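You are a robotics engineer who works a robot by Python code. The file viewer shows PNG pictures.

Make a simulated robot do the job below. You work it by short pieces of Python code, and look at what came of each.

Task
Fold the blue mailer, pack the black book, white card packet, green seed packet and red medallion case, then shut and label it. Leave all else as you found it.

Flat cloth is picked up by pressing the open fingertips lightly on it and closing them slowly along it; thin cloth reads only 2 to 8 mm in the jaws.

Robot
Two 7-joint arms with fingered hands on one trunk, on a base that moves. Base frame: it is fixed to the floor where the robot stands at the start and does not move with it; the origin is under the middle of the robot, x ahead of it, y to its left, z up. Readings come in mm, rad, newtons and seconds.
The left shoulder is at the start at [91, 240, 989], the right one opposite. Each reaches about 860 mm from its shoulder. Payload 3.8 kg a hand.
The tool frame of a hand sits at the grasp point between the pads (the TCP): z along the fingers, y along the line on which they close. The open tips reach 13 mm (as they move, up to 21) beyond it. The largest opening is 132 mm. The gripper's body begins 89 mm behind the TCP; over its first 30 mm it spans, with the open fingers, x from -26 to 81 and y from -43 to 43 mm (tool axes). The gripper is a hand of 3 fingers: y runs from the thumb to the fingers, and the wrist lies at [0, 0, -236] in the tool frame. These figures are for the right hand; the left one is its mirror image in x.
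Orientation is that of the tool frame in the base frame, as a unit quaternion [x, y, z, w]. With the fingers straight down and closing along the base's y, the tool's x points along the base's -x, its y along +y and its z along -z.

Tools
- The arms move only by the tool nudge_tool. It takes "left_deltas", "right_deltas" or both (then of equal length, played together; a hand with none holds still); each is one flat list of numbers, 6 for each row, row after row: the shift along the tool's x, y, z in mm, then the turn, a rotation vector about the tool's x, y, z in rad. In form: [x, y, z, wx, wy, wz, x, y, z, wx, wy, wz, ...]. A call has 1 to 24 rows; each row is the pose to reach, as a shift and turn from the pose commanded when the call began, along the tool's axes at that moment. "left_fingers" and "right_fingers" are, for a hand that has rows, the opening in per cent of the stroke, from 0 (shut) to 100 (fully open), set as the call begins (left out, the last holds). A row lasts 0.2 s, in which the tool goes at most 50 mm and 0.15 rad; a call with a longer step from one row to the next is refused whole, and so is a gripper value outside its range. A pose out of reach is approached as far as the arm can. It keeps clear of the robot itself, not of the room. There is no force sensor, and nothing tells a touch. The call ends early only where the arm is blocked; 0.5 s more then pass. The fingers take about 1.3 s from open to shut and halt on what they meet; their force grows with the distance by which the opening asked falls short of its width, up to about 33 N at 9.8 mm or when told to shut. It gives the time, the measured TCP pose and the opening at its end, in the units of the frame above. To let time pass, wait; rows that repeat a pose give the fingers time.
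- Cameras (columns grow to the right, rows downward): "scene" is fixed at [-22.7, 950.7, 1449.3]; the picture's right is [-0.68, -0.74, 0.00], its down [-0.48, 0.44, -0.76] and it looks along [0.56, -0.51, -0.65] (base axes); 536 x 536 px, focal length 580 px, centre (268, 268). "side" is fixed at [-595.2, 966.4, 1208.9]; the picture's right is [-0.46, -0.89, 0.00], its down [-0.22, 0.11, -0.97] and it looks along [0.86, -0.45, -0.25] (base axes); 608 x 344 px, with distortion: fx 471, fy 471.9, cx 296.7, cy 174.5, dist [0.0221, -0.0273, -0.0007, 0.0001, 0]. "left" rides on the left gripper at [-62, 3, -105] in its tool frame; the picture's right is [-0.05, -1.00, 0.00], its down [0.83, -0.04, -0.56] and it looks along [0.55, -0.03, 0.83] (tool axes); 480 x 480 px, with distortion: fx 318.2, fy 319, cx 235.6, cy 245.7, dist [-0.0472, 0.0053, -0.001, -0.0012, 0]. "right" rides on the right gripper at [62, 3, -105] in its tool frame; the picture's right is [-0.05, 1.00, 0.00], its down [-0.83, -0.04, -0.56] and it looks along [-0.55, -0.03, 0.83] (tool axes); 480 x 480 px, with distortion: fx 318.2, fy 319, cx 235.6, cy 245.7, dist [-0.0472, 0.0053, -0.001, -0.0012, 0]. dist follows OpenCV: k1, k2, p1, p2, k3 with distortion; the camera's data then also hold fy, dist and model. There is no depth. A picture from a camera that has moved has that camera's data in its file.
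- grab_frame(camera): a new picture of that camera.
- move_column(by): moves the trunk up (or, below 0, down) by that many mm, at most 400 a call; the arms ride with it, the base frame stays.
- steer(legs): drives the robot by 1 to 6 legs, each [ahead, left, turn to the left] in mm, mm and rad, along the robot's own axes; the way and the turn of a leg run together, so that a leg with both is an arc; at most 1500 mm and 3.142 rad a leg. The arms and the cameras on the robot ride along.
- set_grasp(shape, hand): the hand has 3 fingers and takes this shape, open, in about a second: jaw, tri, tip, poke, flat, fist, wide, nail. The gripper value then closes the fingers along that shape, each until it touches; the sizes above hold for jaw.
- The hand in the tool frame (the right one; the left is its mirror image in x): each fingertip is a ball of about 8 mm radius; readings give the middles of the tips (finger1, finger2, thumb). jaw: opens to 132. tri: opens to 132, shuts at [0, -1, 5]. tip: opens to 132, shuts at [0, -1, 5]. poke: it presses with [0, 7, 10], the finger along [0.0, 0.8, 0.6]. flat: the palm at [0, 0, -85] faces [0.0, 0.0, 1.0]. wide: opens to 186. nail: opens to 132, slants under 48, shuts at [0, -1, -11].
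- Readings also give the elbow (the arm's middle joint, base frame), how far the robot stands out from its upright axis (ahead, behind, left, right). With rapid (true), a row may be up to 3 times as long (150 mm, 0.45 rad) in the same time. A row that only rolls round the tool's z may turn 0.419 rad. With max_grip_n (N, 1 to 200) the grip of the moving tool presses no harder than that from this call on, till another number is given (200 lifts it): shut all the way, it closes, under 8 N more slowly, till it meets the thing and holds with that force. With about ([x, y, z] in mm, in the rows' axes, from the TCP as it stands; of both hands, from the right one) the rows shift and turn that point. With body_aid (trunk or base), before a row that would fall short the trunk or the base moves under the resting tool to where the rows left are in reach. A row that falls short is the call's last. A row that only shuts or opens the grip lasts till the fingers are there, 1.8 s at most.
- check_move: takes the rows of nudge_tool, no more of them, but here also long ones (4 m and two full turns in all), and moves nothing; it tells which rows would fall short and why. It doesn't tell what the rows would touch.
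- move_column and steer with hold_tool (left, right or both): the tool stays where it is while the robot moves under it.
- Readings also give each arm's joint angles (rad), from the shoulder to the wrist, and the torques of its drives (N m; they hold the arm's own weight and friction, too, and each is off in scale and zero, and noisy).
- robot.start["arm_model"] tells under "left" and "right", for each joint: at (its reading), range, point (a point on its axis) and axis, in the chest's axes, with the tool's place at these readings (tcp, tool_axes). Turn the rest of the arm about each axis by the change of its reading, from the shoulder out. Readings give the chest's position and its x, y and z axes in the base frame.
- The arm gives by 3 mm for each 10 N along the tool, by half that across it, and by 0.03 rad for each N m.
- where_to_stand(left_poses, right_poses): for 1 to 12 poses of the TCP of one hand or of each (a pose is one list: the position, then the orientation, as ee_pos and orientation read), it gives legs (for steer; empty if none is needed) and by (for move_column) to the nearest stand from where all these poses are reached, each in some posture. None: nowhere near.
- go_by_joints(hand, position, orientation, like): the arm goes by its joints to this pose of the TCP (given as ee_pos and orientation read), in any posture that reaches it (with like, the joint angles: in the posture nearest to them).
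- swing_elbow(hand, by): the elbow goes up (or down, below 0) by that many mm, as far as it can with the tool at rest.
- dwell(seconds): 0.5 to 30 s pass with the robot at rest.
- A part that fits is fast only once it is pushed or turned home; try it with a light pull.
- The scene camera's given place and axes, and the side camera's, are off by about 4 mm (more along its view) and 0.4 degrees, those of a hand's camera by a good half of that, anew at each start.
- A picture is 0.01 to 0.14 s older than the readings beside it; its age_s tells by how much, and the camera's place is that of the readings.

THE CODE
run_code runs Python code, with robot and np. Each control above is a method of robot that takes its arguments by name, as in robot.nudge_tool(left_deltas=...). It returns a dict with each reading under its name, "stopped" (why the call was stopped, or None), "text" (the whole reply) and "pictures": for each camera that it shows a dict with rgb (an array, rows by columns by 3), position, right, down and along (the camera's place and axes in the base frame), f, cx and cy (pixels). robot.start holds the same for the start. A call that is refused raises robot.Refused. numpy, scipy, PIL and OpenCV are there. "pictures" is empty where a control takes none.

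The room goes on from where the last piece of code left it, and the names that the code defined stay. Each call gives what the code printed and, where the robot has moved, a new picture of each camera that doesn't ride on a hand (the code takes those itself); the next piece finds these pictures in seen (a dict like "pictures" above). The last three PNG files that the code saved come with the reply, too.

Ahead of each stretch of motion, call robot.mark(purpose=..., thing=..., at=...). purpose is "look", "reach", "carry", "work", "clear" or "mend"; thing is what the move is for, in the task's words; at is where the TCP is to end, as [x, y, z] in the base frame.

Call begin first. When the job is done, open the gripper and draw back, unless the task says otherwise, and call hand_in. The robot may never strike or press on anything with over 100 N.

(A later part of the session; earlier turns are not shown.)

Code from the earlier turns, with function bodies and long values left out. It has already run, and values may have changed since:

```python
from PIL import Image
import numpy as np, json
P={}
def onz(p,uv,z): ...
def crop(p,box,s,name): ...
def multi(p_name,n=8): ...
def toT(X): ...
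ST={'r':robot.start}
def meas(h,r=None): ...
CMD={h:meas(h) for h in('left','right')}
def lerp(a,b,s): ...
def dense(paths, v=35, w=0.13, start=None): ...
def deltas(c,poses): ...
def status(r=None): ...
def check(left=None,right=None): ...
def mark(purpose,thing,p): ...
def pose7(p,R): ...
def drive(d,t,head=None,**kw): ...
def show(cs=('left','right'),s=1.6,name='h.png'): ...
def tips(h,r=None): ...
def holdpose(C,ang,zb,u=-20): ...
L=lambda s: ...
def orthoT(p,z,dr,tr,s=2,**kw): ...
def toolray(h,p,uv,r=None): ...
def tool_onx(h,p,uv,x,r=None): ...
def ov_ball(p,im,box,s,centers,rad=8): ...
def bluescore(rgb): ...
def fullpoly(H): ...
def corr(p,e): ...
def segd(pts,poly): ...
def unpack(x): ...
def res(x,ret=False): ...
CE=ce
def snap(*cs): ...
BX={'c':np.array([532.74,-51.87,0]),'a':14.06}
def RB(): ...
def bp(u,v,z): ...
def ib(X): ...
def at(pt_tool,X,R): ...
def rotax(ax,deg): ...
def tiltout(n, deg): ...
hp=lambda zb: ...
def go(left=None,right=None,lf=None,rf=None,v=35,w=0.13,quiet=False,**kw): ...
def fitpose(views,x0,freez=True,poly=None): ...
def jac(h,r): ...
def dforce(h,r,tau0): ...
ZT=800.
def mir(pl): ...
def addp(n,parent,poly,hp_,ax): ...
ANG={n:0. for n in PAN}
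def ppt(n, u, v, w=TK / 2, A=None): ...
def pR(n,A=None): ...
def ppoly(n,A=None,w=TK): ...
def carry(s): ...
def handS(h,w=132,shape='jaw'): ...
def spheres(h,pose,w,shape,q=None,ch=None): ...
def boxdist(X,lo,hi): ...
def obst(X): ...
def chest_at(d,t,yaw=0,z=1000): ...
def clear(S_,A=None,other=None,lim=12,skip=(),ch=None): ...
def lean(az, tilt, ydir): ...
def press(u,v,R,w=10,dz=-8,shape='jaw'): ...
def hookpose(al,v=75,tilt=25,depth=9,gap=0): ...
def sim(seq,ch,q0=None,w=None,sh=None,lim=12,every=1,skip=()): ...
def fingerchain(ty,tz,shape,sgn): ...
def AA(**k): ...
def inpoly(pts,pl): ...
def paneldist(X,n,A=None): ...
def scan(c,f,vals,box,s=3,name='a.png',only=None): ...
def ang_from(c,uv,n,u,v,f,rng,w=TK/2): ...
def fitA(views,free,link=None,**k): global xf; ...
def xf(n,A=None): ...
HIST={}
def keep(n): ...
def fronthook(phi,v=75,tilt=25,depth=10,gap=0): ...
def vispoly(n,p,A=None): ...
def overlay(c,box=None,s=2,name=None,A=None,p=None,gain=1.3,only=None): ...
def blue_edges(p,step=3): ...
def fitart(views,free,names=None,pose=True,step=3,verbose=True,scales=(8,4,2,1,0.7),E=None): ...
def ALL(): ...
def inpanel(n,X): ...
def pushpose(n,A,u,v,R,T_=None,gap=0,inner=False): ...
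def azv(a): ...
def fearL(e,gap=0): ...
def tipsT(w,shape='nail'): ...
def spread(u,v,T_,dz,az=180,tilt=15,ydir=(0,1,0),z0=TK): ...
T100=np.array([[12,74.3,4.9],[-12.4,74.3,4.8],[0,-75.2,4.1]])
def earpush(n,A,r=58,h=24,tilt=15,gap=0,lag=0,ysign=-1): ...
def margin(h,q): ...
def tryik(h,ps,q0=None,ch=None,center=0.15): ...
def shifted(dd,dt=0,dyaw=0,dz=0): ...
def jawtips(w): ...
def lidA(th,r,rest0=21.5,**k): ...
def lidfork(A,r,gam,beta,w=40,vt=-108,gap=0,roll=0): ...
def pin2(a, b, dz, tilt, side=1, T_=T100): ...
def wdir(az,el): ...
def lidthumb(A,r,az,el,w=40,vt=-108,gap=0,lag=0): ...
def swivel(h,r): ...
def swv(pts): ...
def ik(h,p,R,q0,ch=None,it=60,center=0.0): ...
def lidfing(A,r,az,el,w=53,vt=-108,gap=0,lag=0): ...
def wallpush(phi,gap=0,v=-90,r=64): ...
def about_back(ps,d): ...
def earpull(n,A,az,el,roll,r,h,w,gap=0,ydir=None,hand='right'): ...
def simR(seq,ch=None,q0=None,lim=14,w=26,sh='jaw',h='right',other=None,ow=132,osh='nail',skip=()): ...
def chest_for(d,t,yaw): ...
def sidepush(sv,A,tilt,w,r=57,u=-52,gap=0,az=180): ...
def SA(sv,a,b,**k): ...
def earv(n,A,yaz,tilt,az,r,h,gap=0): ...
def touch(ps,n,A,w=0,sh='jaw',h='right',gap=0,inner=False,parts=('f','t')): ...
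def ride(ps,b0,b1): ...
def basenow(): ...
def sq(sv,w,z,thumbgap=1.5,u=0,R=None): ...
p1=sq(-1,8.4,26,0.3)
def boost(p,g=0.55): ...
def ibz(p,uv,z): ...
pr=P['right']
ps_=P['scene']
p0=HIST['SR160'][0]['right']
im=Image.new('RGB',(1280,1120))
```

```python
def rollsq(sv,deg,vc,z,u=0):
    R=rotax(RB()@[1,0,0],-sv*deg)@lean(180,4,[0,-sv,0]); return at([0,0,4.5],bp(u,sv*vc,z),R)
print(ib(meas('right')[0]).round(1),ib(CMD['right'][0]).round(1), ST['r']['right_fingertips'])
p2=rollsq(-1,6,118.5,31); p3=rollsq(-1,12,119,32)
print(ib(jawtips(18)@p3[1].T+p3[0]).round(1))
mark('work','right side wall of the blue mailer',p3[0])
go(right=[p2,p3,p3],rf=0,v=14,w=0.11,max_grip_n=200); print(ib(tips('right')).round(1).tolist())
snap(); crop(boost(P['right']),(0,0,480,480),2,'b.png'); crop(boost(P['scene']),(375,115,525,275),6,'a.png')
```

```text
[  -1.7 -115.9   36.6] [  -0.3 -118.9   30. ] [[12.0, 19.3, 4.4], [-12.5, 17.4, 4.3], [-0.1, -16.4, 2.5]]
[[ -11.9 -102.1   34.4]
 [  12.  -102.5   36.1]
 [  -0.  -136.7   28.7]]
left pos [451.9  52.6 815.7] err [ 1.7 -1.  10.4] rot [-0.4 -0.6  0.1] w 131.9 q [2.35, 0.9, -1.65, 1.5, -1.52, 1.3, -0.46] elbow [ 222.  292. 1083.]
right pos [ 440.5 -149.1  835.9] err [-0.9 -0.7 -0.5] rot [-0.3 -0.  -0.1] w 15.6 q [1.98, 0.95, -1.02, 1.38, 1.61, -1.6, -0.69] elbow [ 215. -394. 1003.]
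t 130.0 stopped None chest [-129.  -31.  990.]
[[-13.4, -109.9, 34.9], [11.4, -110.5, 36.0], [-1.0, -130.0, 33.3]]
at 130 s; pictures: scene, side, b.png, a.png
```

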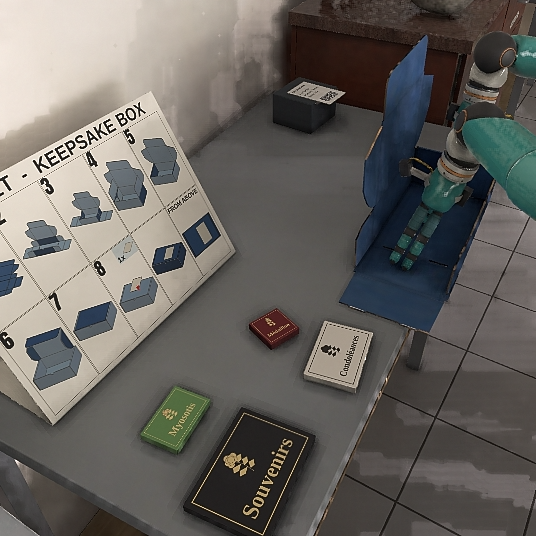

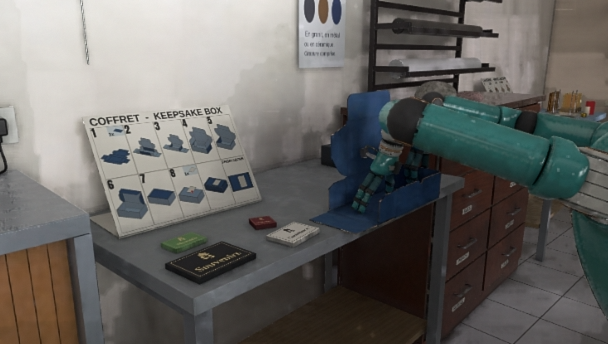

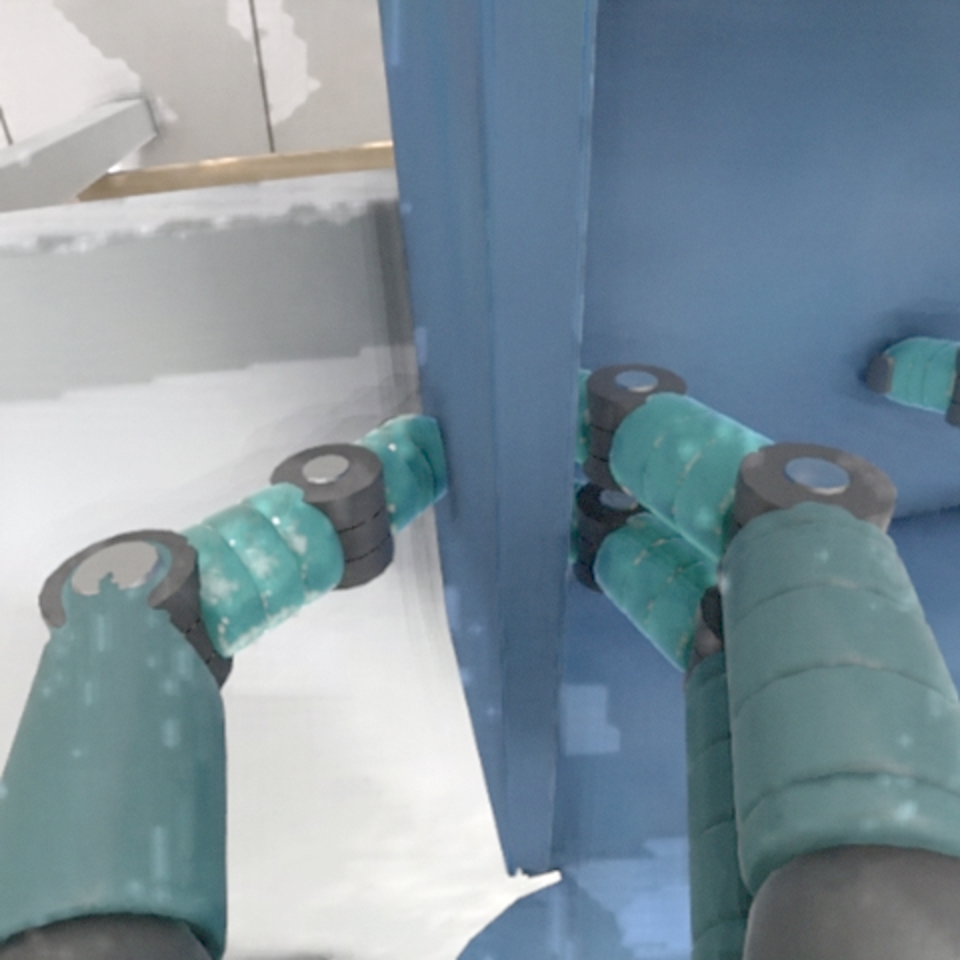

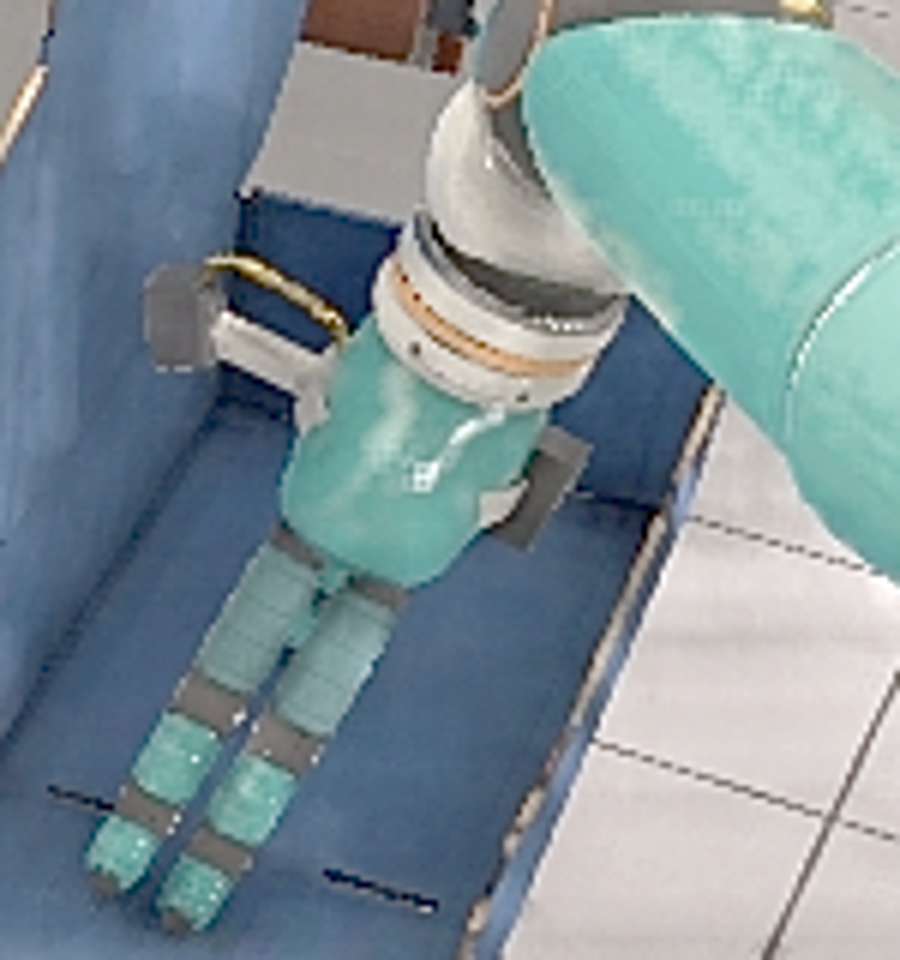

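```python
keep('SRclosed'); s0=corr(multi('scene',8),CE['scene'])
p4=rollsq(-1,4,120,33); p5=rollsq(-1,-4,120,31)
go(right=[p4,p5],v=14,w=0.13); print(ib(tips('right')).round(1).tolist())
snap(); s1=corr(multi('scene',8),CE['scene']); P['scene']=s1
im=Image.new('RGB',(1100,1400)); im.paste(crop(boost(s0),(395,140,505,210),10,'a.png'),(0,0)); im.paste(crop(boost(s1),(395,140,505,210),10,'a.png'),(0,700)); im.save('a.png')
crop(boost(P['right']),(0,0,480,480),2,'b.png')
```

```text
left pos [451.9  53.  815.7] err [ 1.7 -0.6 10.4] rot [-0.3 -0.6  0.2] w 131.6 q [2.35, 0.9, -1.65, 1.5, -1.52, 1.3, -0.46] elbow [ 220.  293. 1084.]
right pos [ 440.7 -148.   836.6] err [-0.7  0.2  1.1] rot [0.5 0.1 0. ] w 14.5 q [2.09, 0.83, -1.14, 1.3, 1.49, -1.76, -0.65] elbow [ 227. -355. 1019.]
t 131.1 stopped None chest [-129.  -30.  990.]
[[-13.1, -110.3, 34.4], [10.9, -110.4, 33.9], [-0.7, -130.7, 35.0]]
at 131 s; pictures: scene, side, a.png, b.png
```

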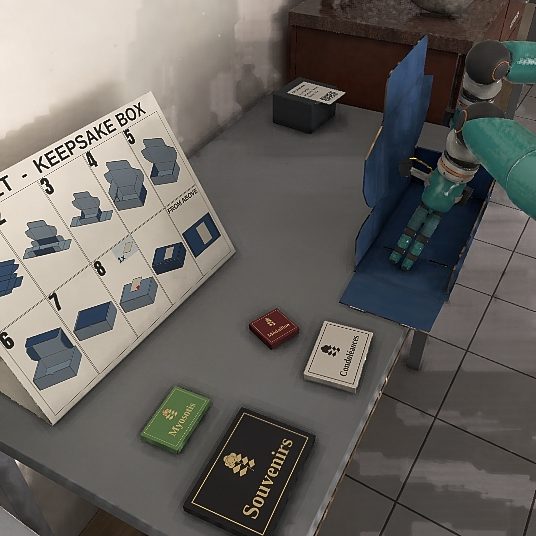

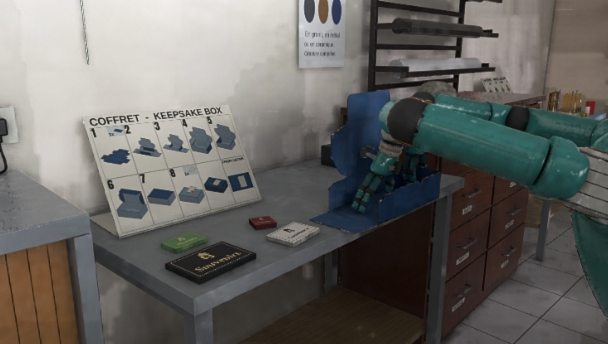

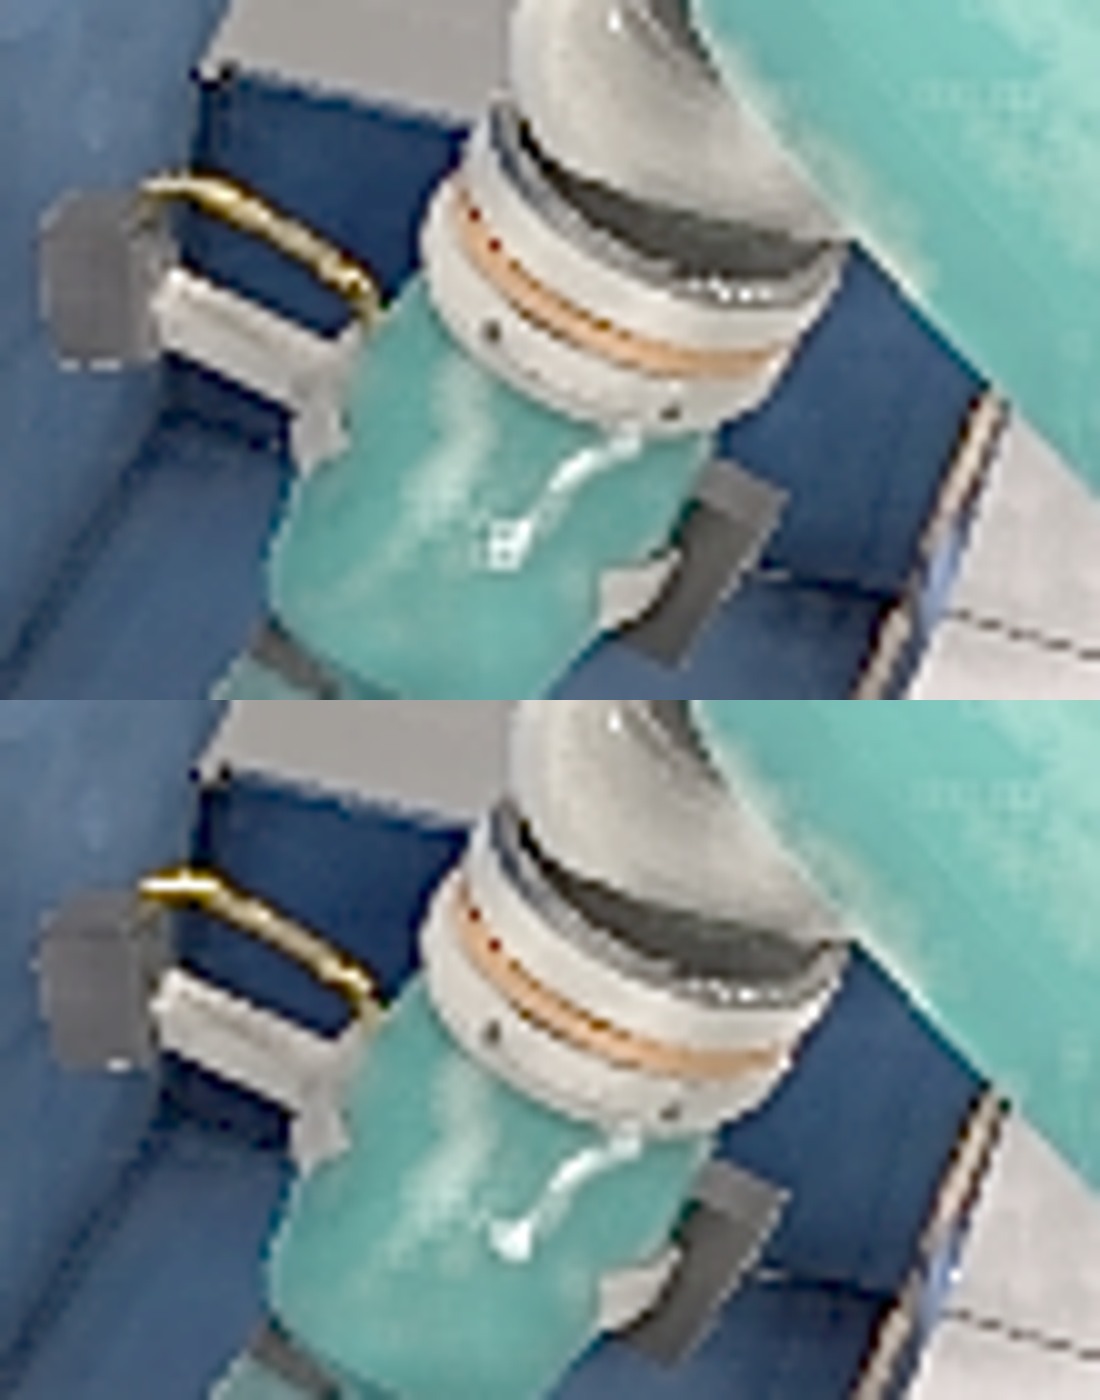

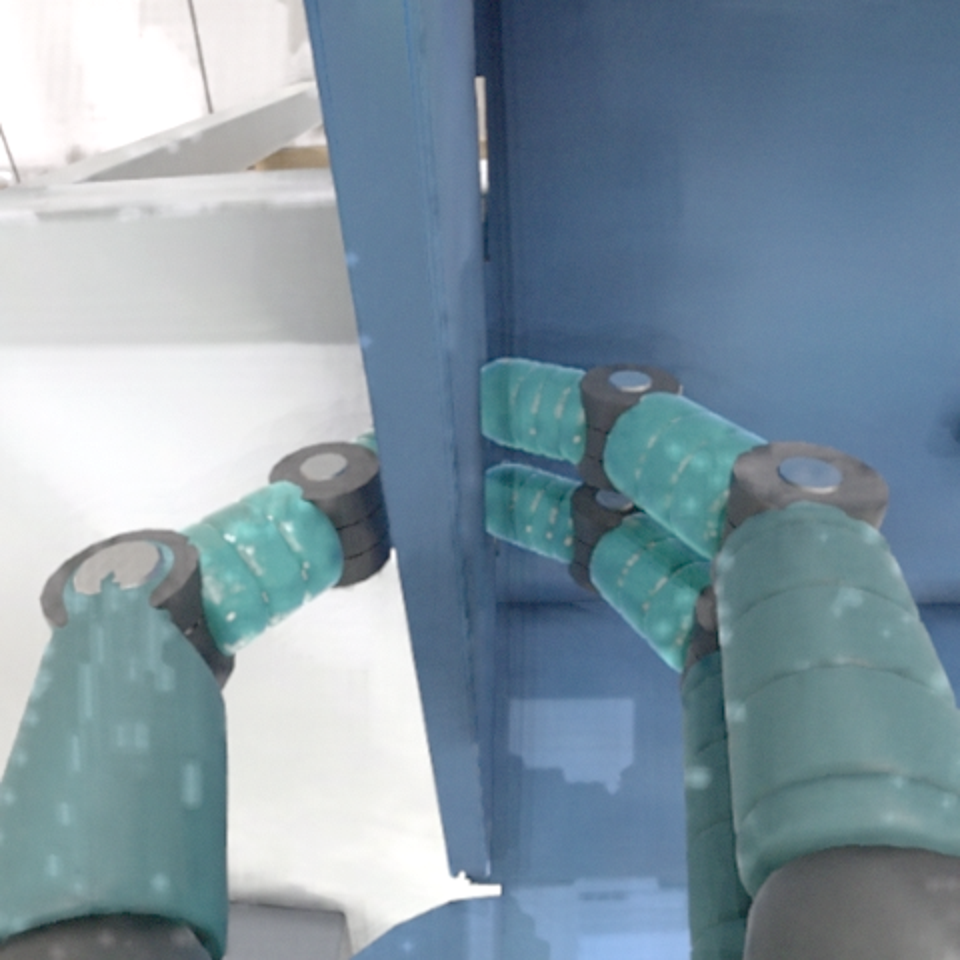

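```python
mark('clear','right side wall of the blue mailer',bp(0,-112,60))
p6=rollsq(-1,-4,116,40); p7=rollsq(-1,-4,110,58)
go(right=[p5,p6,p7],rf=40,v=20); print(ib(tips('right')).round(1).tolist())
snap(); P['scene']=corr(multi('scene',8),CE['scene']); ANG.update(SA(-1,90,180)); BX['c']=np.array([441.4,-28.6,0]); BX['a']=0.05
crop(boost(P['scene']),(395,140,505,210),10,'a.png'); crop(boost(P['right']),(0,0,480,480),2,'b.png'); overlay('right',None,2,'c.png',p=boost(P['right']))
```

```text
left pos [451.9  53.3 815.8] err [ 1.8 -0.3 10.5] rot [-0.2 -0.7  0.1] w 131.8 q [2.33, 0.9, -1.64, 1.5, -1.53, 1.3, -0.45] elbow [ 221.  291. 1085.]
right pos [ 441.4 -135.3  863.4] err [0.  2.9 0.9] rot [ 0.3 -0.   0. ] w 52.8 q [2.13, 0.79, -1.13, 1.26, 1.49, -1.8, -0.65] elbow [ 233. -342. 1029.]
t 133.4 stopped None chest [-129.  -31.  994.]
[[-12.2, -73.8, 55.5], [11.4, -73.2, 56.8], [-0.2, -142.4, 61.6]]
at 133 s; pictures: scene, side, a.png, b.png, c.png
```

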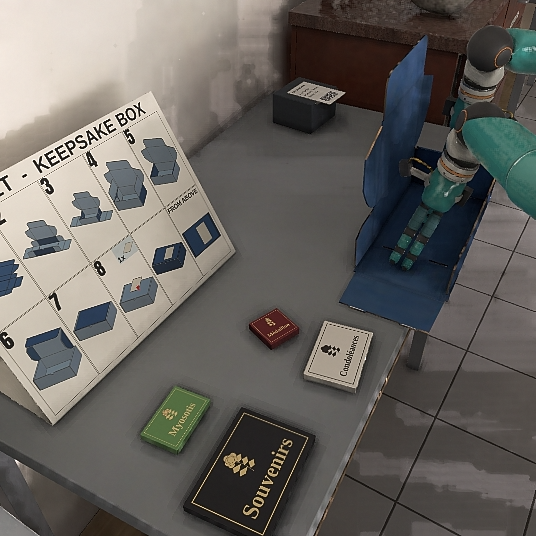

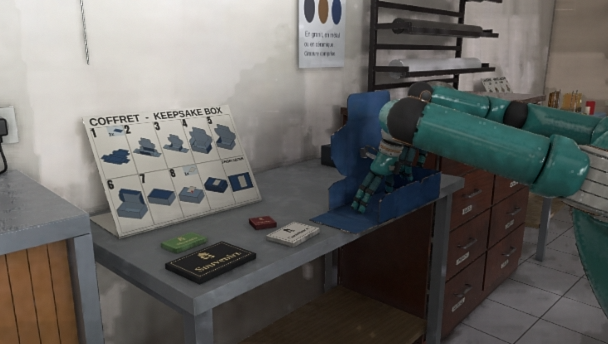

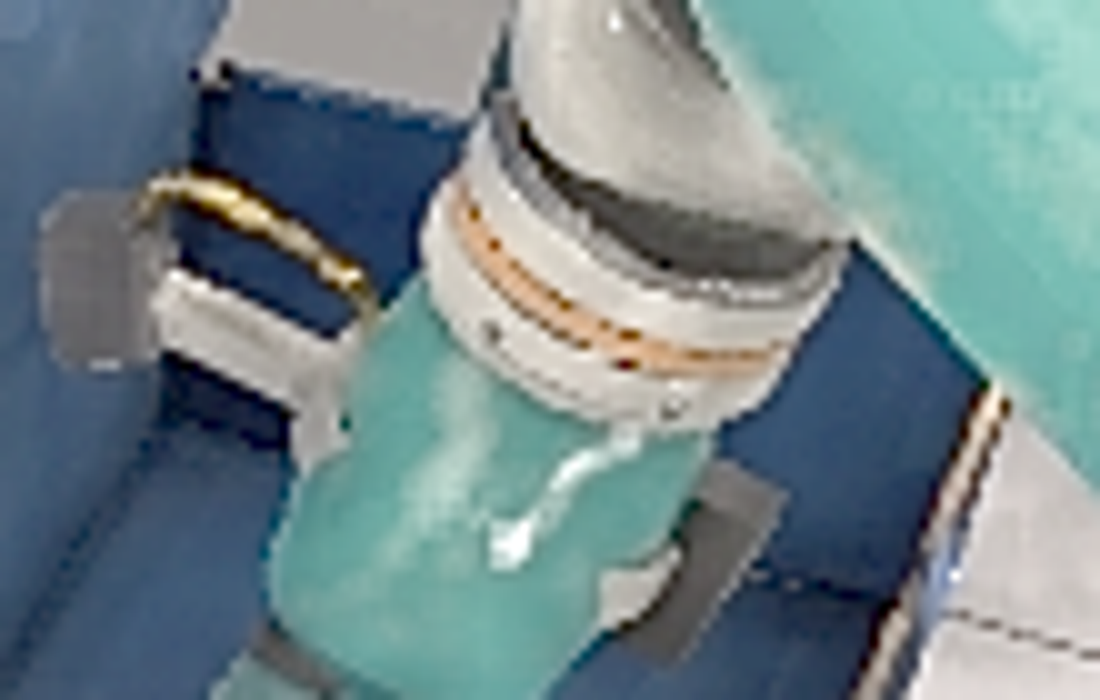

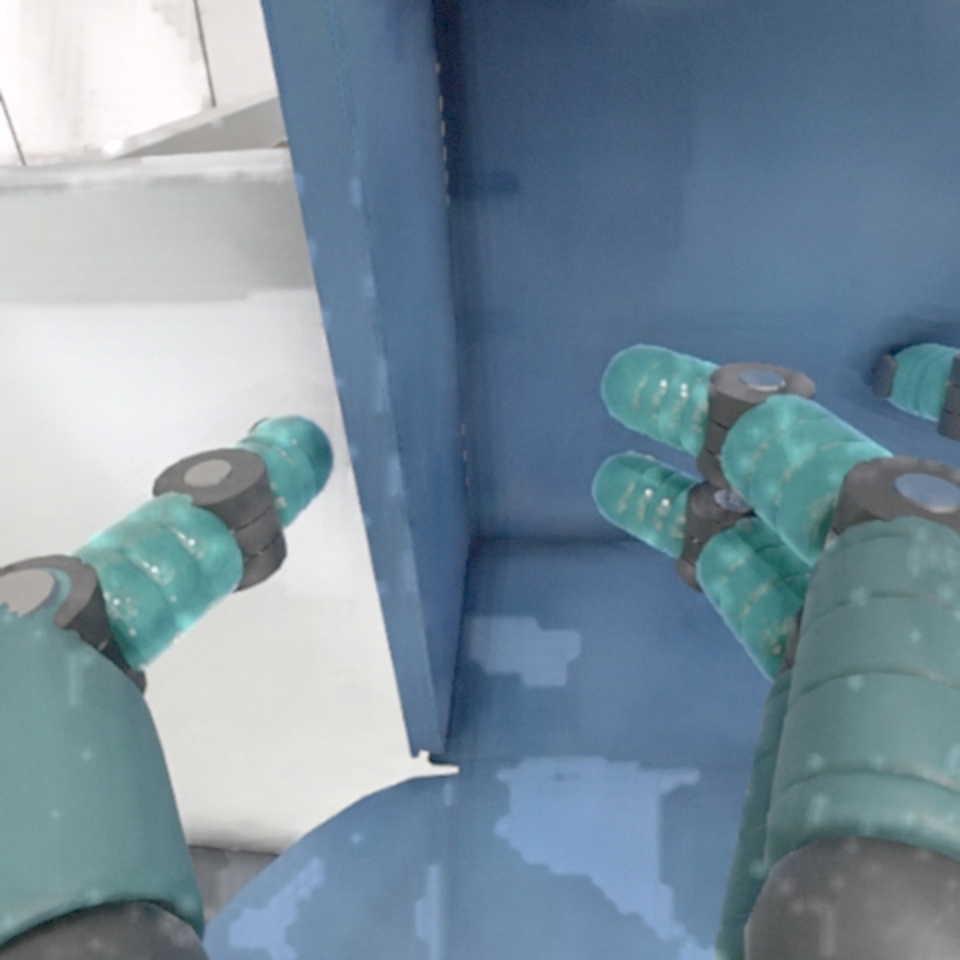

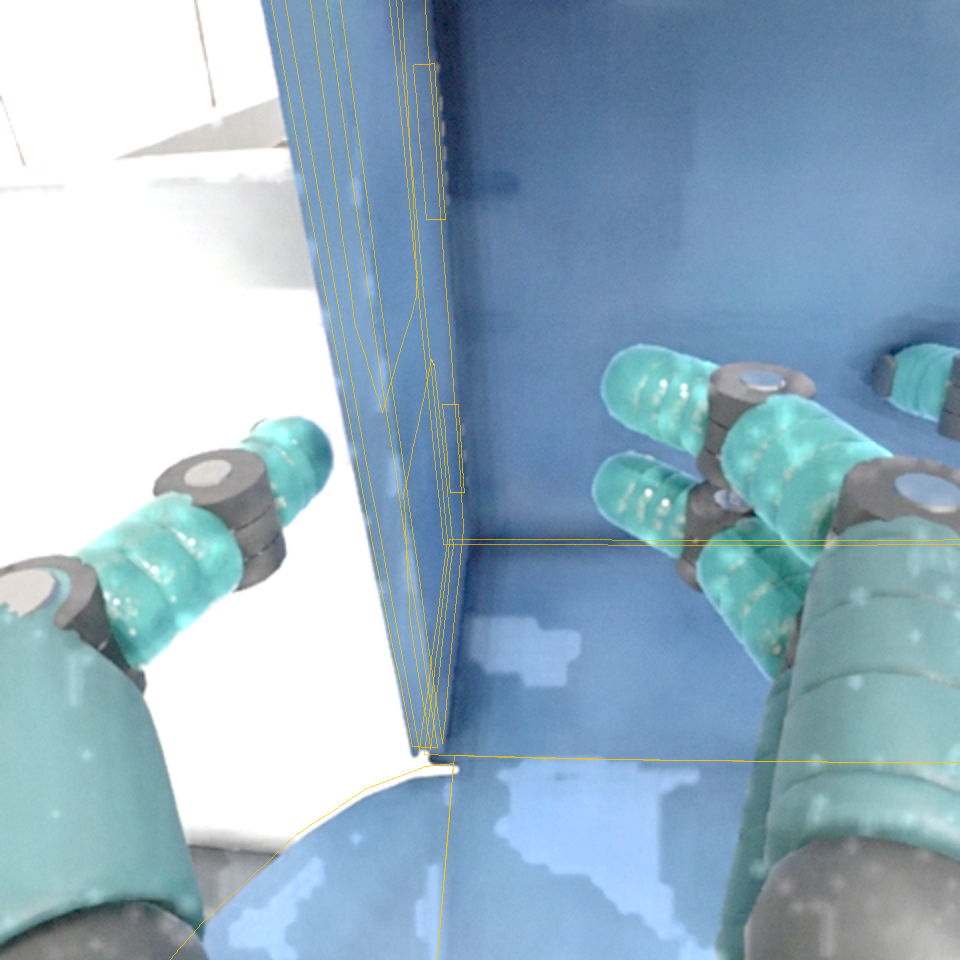

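```python
keep('SRlocked'); ANG.update(sideR=89.5,spineR=88,innerR=90.5,back=86.3,lid=1.5,front=91,fearR=90,bearR=90,fearL=4,bearL=0)
def mirror(ps):
    M=RB()@np.diag([1,-1,1.])@RB().T; c=bp(0,0,0); y=M@ps[1][:,1]; z=M@ps[1][:,2]; return (c+M@(ps[0]-c),np.c_[np.cross(y,z),y,z])
Rpin=pin2((58,-100),(-32,18),-11,8,side=1); print('Rpin tips',ib(T100@Rpin[1].T+Rpin[0]).round().tolist(), Rpin[1][:,2].round(2))
Rh=(Rpin[0]+[0,0,40],Rpin[1]); Rtop=(Rpin[0]+[0,-6,104],Rpin[1])
tabE=[(0,247,45,-9,62,14,7),(12,247,45,-9,62,16,0),(30,248,45,-9,62,20,0),(55,251,45,-8,62,22,0),(80,255,45,-6,62,22,0),(105,258,45,-2,62,20,0),(128,258,45,0,62,19,0)]
PEL=[mirror(earpull('bearR',AA(bearR=e,back=87),az,el,ro,r,h,26,gap)) for e,az,el,ro,r,h,gap in tabE]
q=simR([(p_,AA(bearL=t[0])) for p_,t in zip(PEL,tabE)],h='left',other=Rpin,ow=132,osh='jaw',lim=18)
q=simR([(Rtop,AA(),132),(Rh,AA(),132),(Rpin,AA(),132)],other=PEL[-1],ow=26,osh='jaw',lim=18)
```

```text
Rpin tips [[-37.0, 15.0, -1.0], [-18.0, 29.0, 3.0], [63.0, -97.0, -1.0]] [ 0.1   0.1  -0.99]
0 ok m0.53 j7 q7 -2.5 elb [ 180.  390. 1045.] cab 566 ['f2-bearL 6', 'cam-flapL 6', 'f2-sideL 13', 'f2-table 6']
1 ok m0.58 j7 q7 -2.4 elb [ 166.  405. 1053.] cab 567 ['f2-bearL 0', 'f2-sideL 7', 'f2-spineL 13', 'f2-innerL 17', 'f2-table 9']
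2 ok m0.61 j7 q7 -2.4 elb [ 156.  416. 1060.] cab 563 ['f2-bearL 0', 'f2-sideL 12', 'f2-table 14']
3 ok m0.57 j7 q7 -2.4 elb [ 150.  421. 1063.] cab 558 ['f2-bearL 0', 'f2-sideL 15', 'f2-table 17']
4 ok m0.50 j7 q7 -2.5 elb [ 150.  420. 1065.] cab 548 ['f2-bearL 0', 't0-fearL 16', 'f2-sideL 15', 'f2-table 18']
5 ok m0.43 j7 q7 -2.6 elb [ 156.  414. 1065.] cab 526 ['f2-base 15', 't0-front 14', 'f2-bearL 0', 't0-fearL 6', 'f2-sideL 14', 'f2-table 16']
6 ok m0.46 j7 q7 -2.5 elb [ 168.  399. 1065.] cab 497 ['f2-base 13', 't0-front 9', 'f2-bearL 0', 't0-fearL 11', 'f2-slotbL 18', 'f2-table 15']
0 ok m0.36 j6 q7 -1.3 elb [ 230. -302. 1076.] cab 249 ['t2-lid 14', 't2-flapR 16']
1 ok m0.46 j6 q7 -1.3 elb [ 235. -309. 1041.] cab 235 ['t2-back 10', 't1-lid 17', 't1-bearR 10', 't1-sideR 13', 't1-spineR 12', 't1-innerR 6']
2 ok m0.51 j6 q7 -1.3 elb [ 237. -312. 1020.] cab 230 ['f2-base -8', 't2-back 8', 't1-bearR 10', 't1-sideR 12', 't1-innerR 5', 't2-slotbR 9', 'f2-table -8']
at 133 s; pictures: none, as the robot has not moved
```

```python
T85=jawtips(112)
Rpin=pin2((48,-96),(-30,8),-11,9,side=1,T_=T85); print('Rpin tips',ib(T85@Rpin[1].T+Rpin[0]).round().tolist())
Rh=(Rpin[0]+[0,0,34],Rpin[1]); Rtop=(Rpin[0]+[0,-14,102],lerp(CMD['right'],Rpin,0.8)[1]); Rup=(CMD['right'][0]+[0,2,42],lerp(CMD['right'],Rpin,0.2)[1])
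L0=meas('left'); La=(PEL[0][0]-PEL[0][1][:,2]*50+RB()@[0,8,0],PEL[0][1])
Lu=(L0[0]+[0,8,36],lerp(L0,La,0.08)[1]); Lm=lerp(L0,La,0.6); Lm=(bp(25,165,62),Lm[1])
pl=[Lu,Lm,La,PEL[0]]; pr_=[Rup,Rtop,Rh,Rpin]
rows=dense({'left':pl,'right':pr_},[30,40,40,20],0.15); n=len(rows['left']); print(n)
for i,(l_,r_) in enumerate(zip(rows['left'],rows['right'])):
    wl=max(26,132-20*(i+.5)); wr=min(112,53+20*(i+.5)); SL=spheres('left',l_,wl,'jaw'); SR=spheres('right',r_,wr,'jaw')
    print(i,clear(SL,AA(),SR,14,skip=('table',)),clear(SR,AA(),None,12,skip=('table',)))
```

```text
Rpin tips [[-34.0, 4.0, -1.0], [-15.0, 18.0, 3.0], [52.0, -92.0, -1.0]]
13
0 ['t2-base 13', 'f2-sideL 11'] []
1 [] []
2 [] []
3 [] []
4 [] []
5 [] []
6 [] ['t2-bearR 8', 't2-sideR 9', 't2-spineR 4', 't2-innerR 3']
7 ['f2-bearL 3'] ['t2-bearR 8', 't2-sideR 9', 't2-spineR 4', 't2-innerR 3']
8 ['f2-bearL 0'] ['t1-bearR 9', 't1-sideR 11', 't1-spineR 6', 't1-innerR 5']
9 ['f2-bearL 11'] ['t1-bearR 12', 't1-spineR 9', 't1-innerR 8']
10 ['f2-bearL 6'] ['t2-base 11', 't0-bearR 11', 't0-spineR 9', 't0-innerR 7']
11 ['f2-bearL 2'] ['t2-base -1', 't0-bearR 11', 't0-innerR 7']
12 ['f2-bearL 6', 'cam-flapL 6', 'f2-sideL 13'] ['f2-base -8', 't0-bearR 11', 't0-innerR 6']
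at 133 s; pictures: none, as the robot has not moved
```

```python
Rpin=pin2((48,-93),(-30,9),-11,7,side=1,T_=T85); print('Rpin tips',ib(T85@Rpin[1].T+Rpin[0]).round().tolist())
Rh=(Rpin[0]+[0,3,34],Rpin[1]); Rtop=(Rpin[0]+[0,4,104],lerp(CMD['right'],Rpin,0.9)[1]); Rup=(CMD['right'][0]+[0,2,42],lerp(CMD['right'],Rpin,0.2)[1])
La=(PEL[0][0]+RB()@[3,38,22],PEL[0][1]); Lm=(bp(38,196,58),lerp(L0,La,0.7)[1])
pl=[Lu,Lm,La,PEL[0]]; pr_=[Rup,Rtop,Rh,Rpin]
rows=dense({'left':pl,'right':pr_},[30,40,40,20],0.15); n=len(rows['left']); print(n)
for i,(l_,r_) in enumerate(zip(rows['left'],rows['right'])):
    wl=max(26,132-20*(i+.5)); wr=min(112,53+20*(i+.5)); SL=spheres('left',l_,wl,'jaw'); SR=spheres('right',r_,wr,'jaw')
    print(i,clear(SL,AA(),SR,14,skip=('table',)),clear(SR,AA(),None,11,skip=('table',)))
```

```text
Rpin tips [[-35.0, 6.0, -1.0], [-16.0, 20.0, 2.0], [53.0, -90.0, -1.0]]
13
0 ['t2-base 13', 'f2-sideL 11'] []
1 [] []
2 [] []
3 [] []
4 [] []
5 [] []
6 [] []
7 ['f2-bearL 3'] []
8 ['f2-bearL 7'] []
9 ['t2-bearL 5'] []
10 ['t2-bearL 6'] ['t2-base 11']
11 ['t2-bearL 6'] ['t2-base -1']
12 ['f2-bearL 6', 'cam-flapL 6', 'f2-sideL 13'] ['f2-base -8', 't0-innerR 10']
at 133 s; pictures: none, as the robot has not moved
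```

```python
Lm=(bp(42,212,62),Lm[1]); pl=[Lu,Lm,La,PEL[0]]
rows=dense({'left':pl,'right':pr_},[30,40,40,20],0.15)
for i,l_ in enumerate(rows['left'][5:]): print(clear(spheres('left',l_,26,'jaw'),AA(),None,12,skip=('table',)))
mark('reach','back left ear of the blue mailer',PEL[0][0])
ST['r']=robot.set_grasp(shape='jaw',hand='left'); status()
go(left=pl[:3],right=pr_[:3],lf=20,rf=85,v=[30,42,40],w=0.15)
snap(); fitart(ALL(),['back','lid','front','fearL','bearL'],scales=(4,2,1,.7))
overlay('scene',(330,20,536,340),3.5,'a.png'); 
im=Image.new('RGB',(1440,720)); im.paste(overlay('left',None,1.5),(0,0)); im.paste(overlay('right',None,1.5),(720,0)); im.save('b.png')
```

```text
[]
[]
[]
[]
['t2-bearL 5']
['t2-bearL 6']
['t2-bearL 6']
['f2-bearL 6', 'cam-flapL 6']
left pos [451.9  52.9 815.5] err [ 1.7 -0.7 10.2] rot [-0.3 -0.7  0.1] w 131.8 q [2.33, 0.9, -1.64, 1.5, -1.53, 1.3, -0.45] elbow [ 221.  291. 1085.]
right pos [ 441.2 -135.6  863.3] err [-0.2  2.6  0.8] rot [ 0.3 -0.   0. ] w 52.8 q [2.13, 0.79, -1.13, 1.26, 1.49, -1.8, -0.65] elbow [ 233. -342. 1029.]
t 134.3 stopped None chest [-129.  -31.  994.]
left pos [529.2 180.5 852.5] err [2.3 2.6 2.1] rot [ 0.  -0.4  0.1] w 25.5 q [1.93, 1.23, -1.25, 1.13, -0.88, 1.07, -2.39] elbow [ 170.  407. 1016.]
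right pos [454.8 -62.6 842. ] err [0.3 1.4 3.5] rot [ 0.1 -0.1  0. ] w 112.1 q [2.12, 0.67, -1.13, 1.16, 1.52, -1.64, -1.28] elbow [ 238. -306. 1021.]
t 137.5 stopped None chest [-128.  -31.  994.]
box [439.6 -28. ] -0.05 {'back': 85.4, 'lid': 2.0, 'front': 94.1, 'fearL': 7.4, 'bearL': -0.6} med 0.84
at 138 s; pictures: scene, side, a.png, b.png
```

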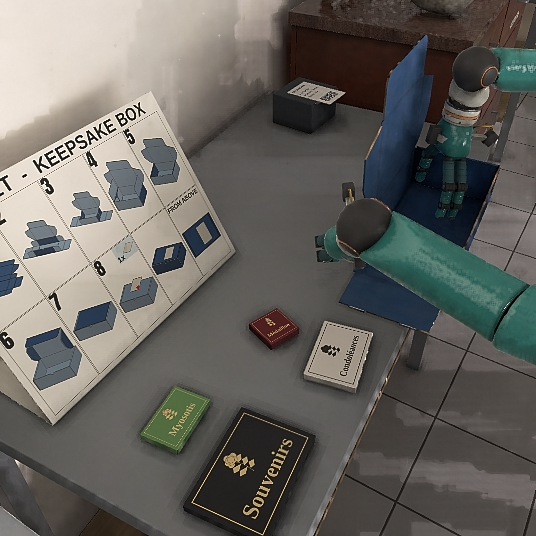

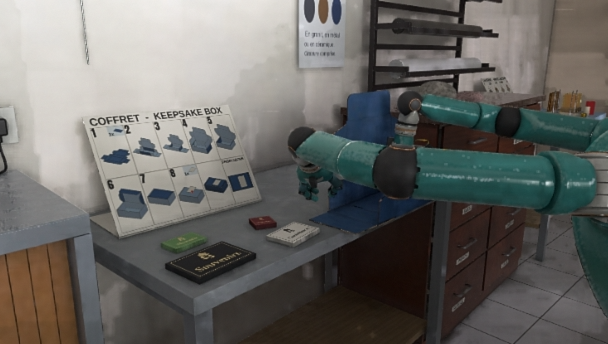

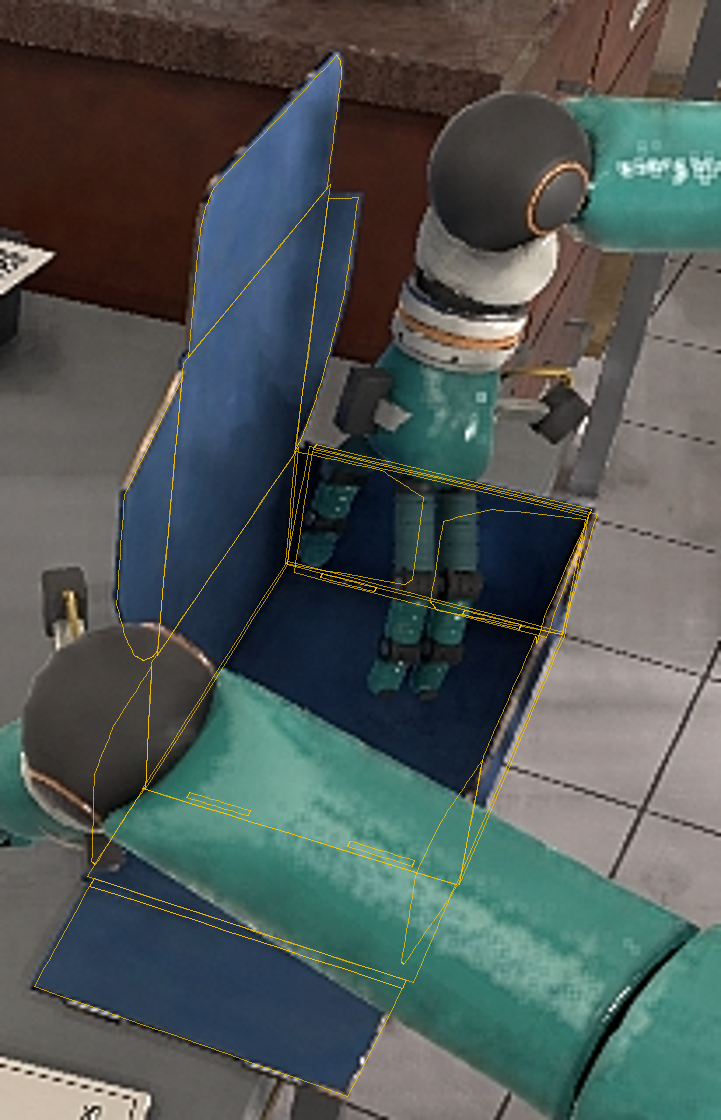

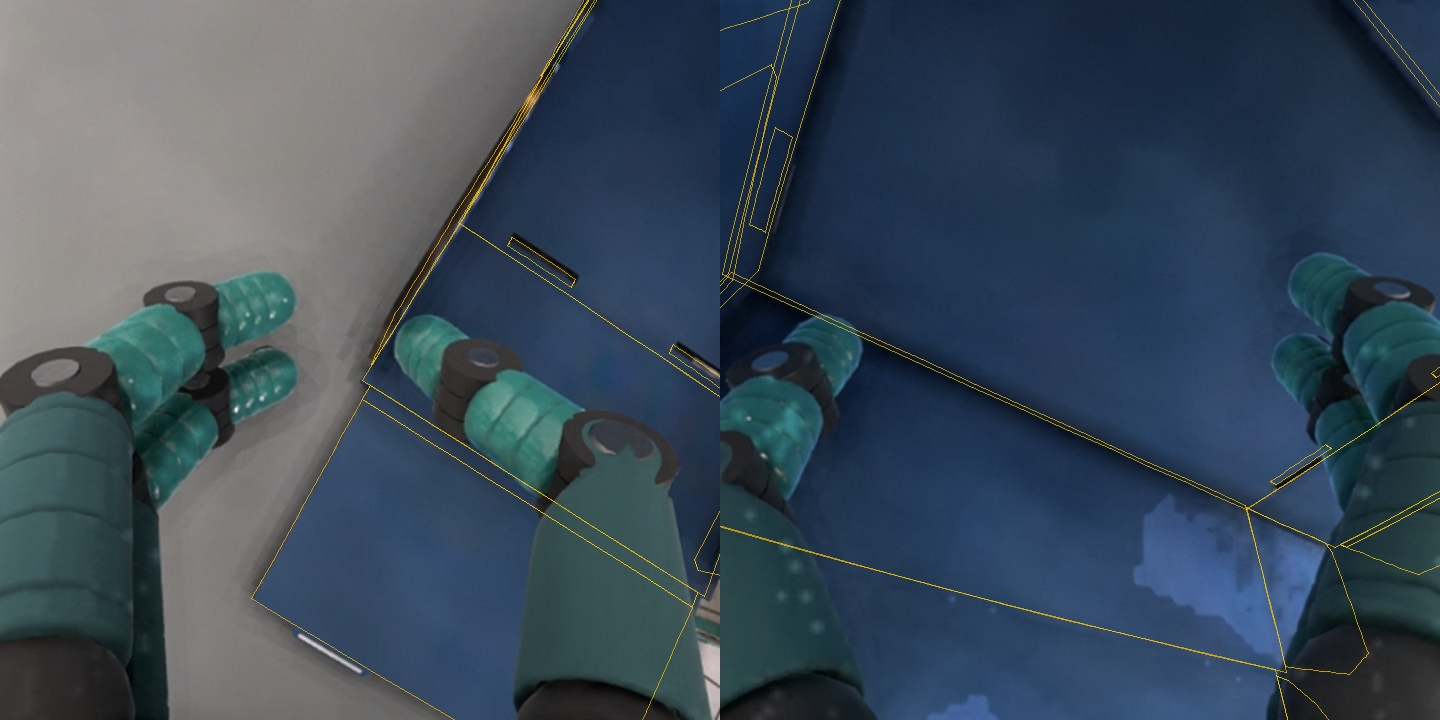

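```python
BX['c']=np.array([440.3,-28.3,0]); BX['a']=0; ANG.update(back=86.3,lid=1.5,front=91.5,bearL=0,fearL=5)
tabE=[(0,247,45,-9,62,14,4),(12,247,45,-9,62,16,0),(30,248,45,-9,62,19,0),(55,251,45,-8,62,21,0),(80,255,45,-6,62,21,0),(105,258,45,-2,61,20,0),(125,258,45,0,60,19,0)]
PEL=[mirror(earpull('bearR',AA(bearR=e,back=87),az,el,ro,r,h,26,gap)) for e,az,el,ro,r,h,gap in tabE]
PEL=[(p_[0]-[1.5,1.5,1],p_[1]) for p_ in PEL]
go(left=[PEL[0]],right=[Rpin],v=16,quiet=True)
mark('work','back left ear of the blue mailer',PEL[-1][0])
go(left=PEL[1:],v=16,w=0.13)
snap(); ANG['bearL']=125; fitart(ALL(),['back','lid','front','fearL','bearL'],scales=(6,4,2,1,.7))
overlay('scene',(330,100,536,340),4,'a.png'); 
im=Image.new('RGB',(1440,720)); im.paste(overlay('left',None,1.5),(0,0)); im.paste(overlay('right',None,1.5),(720,0)); im.save('b.png')
```

```text
left pos [438.2  68.4 834.3] err [ 1.1  1.3 -0.1] rot [-0.  -0.1 -0.1] w 25.8 q [1.87, 1.24, -1.22, 1.55, -1.0, 0.93, -2.37] elbow [ 167.  416. 1011.]
right pos [455.4 -65.8 817.1] err [ 0.9  1.2 12.6] rot [-0.1 -0.4 -0. ] w 113.1 q [2.06, 0.67, -1.14, 1.17, 1.49, -1.6, -1.28] elbow [ 238. -308. 1009.]
t 142.2 stopped None chest [-129.  -32.  999.]
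box [442. -29.] -0.08 {'back': 86.7, 'lid': 0.7, 'front': 91.2, 'fearL': 6.0, 'bearL': 128.0} med 1.04
at 142 s; pictures: scene, side, a.png, b.png
```

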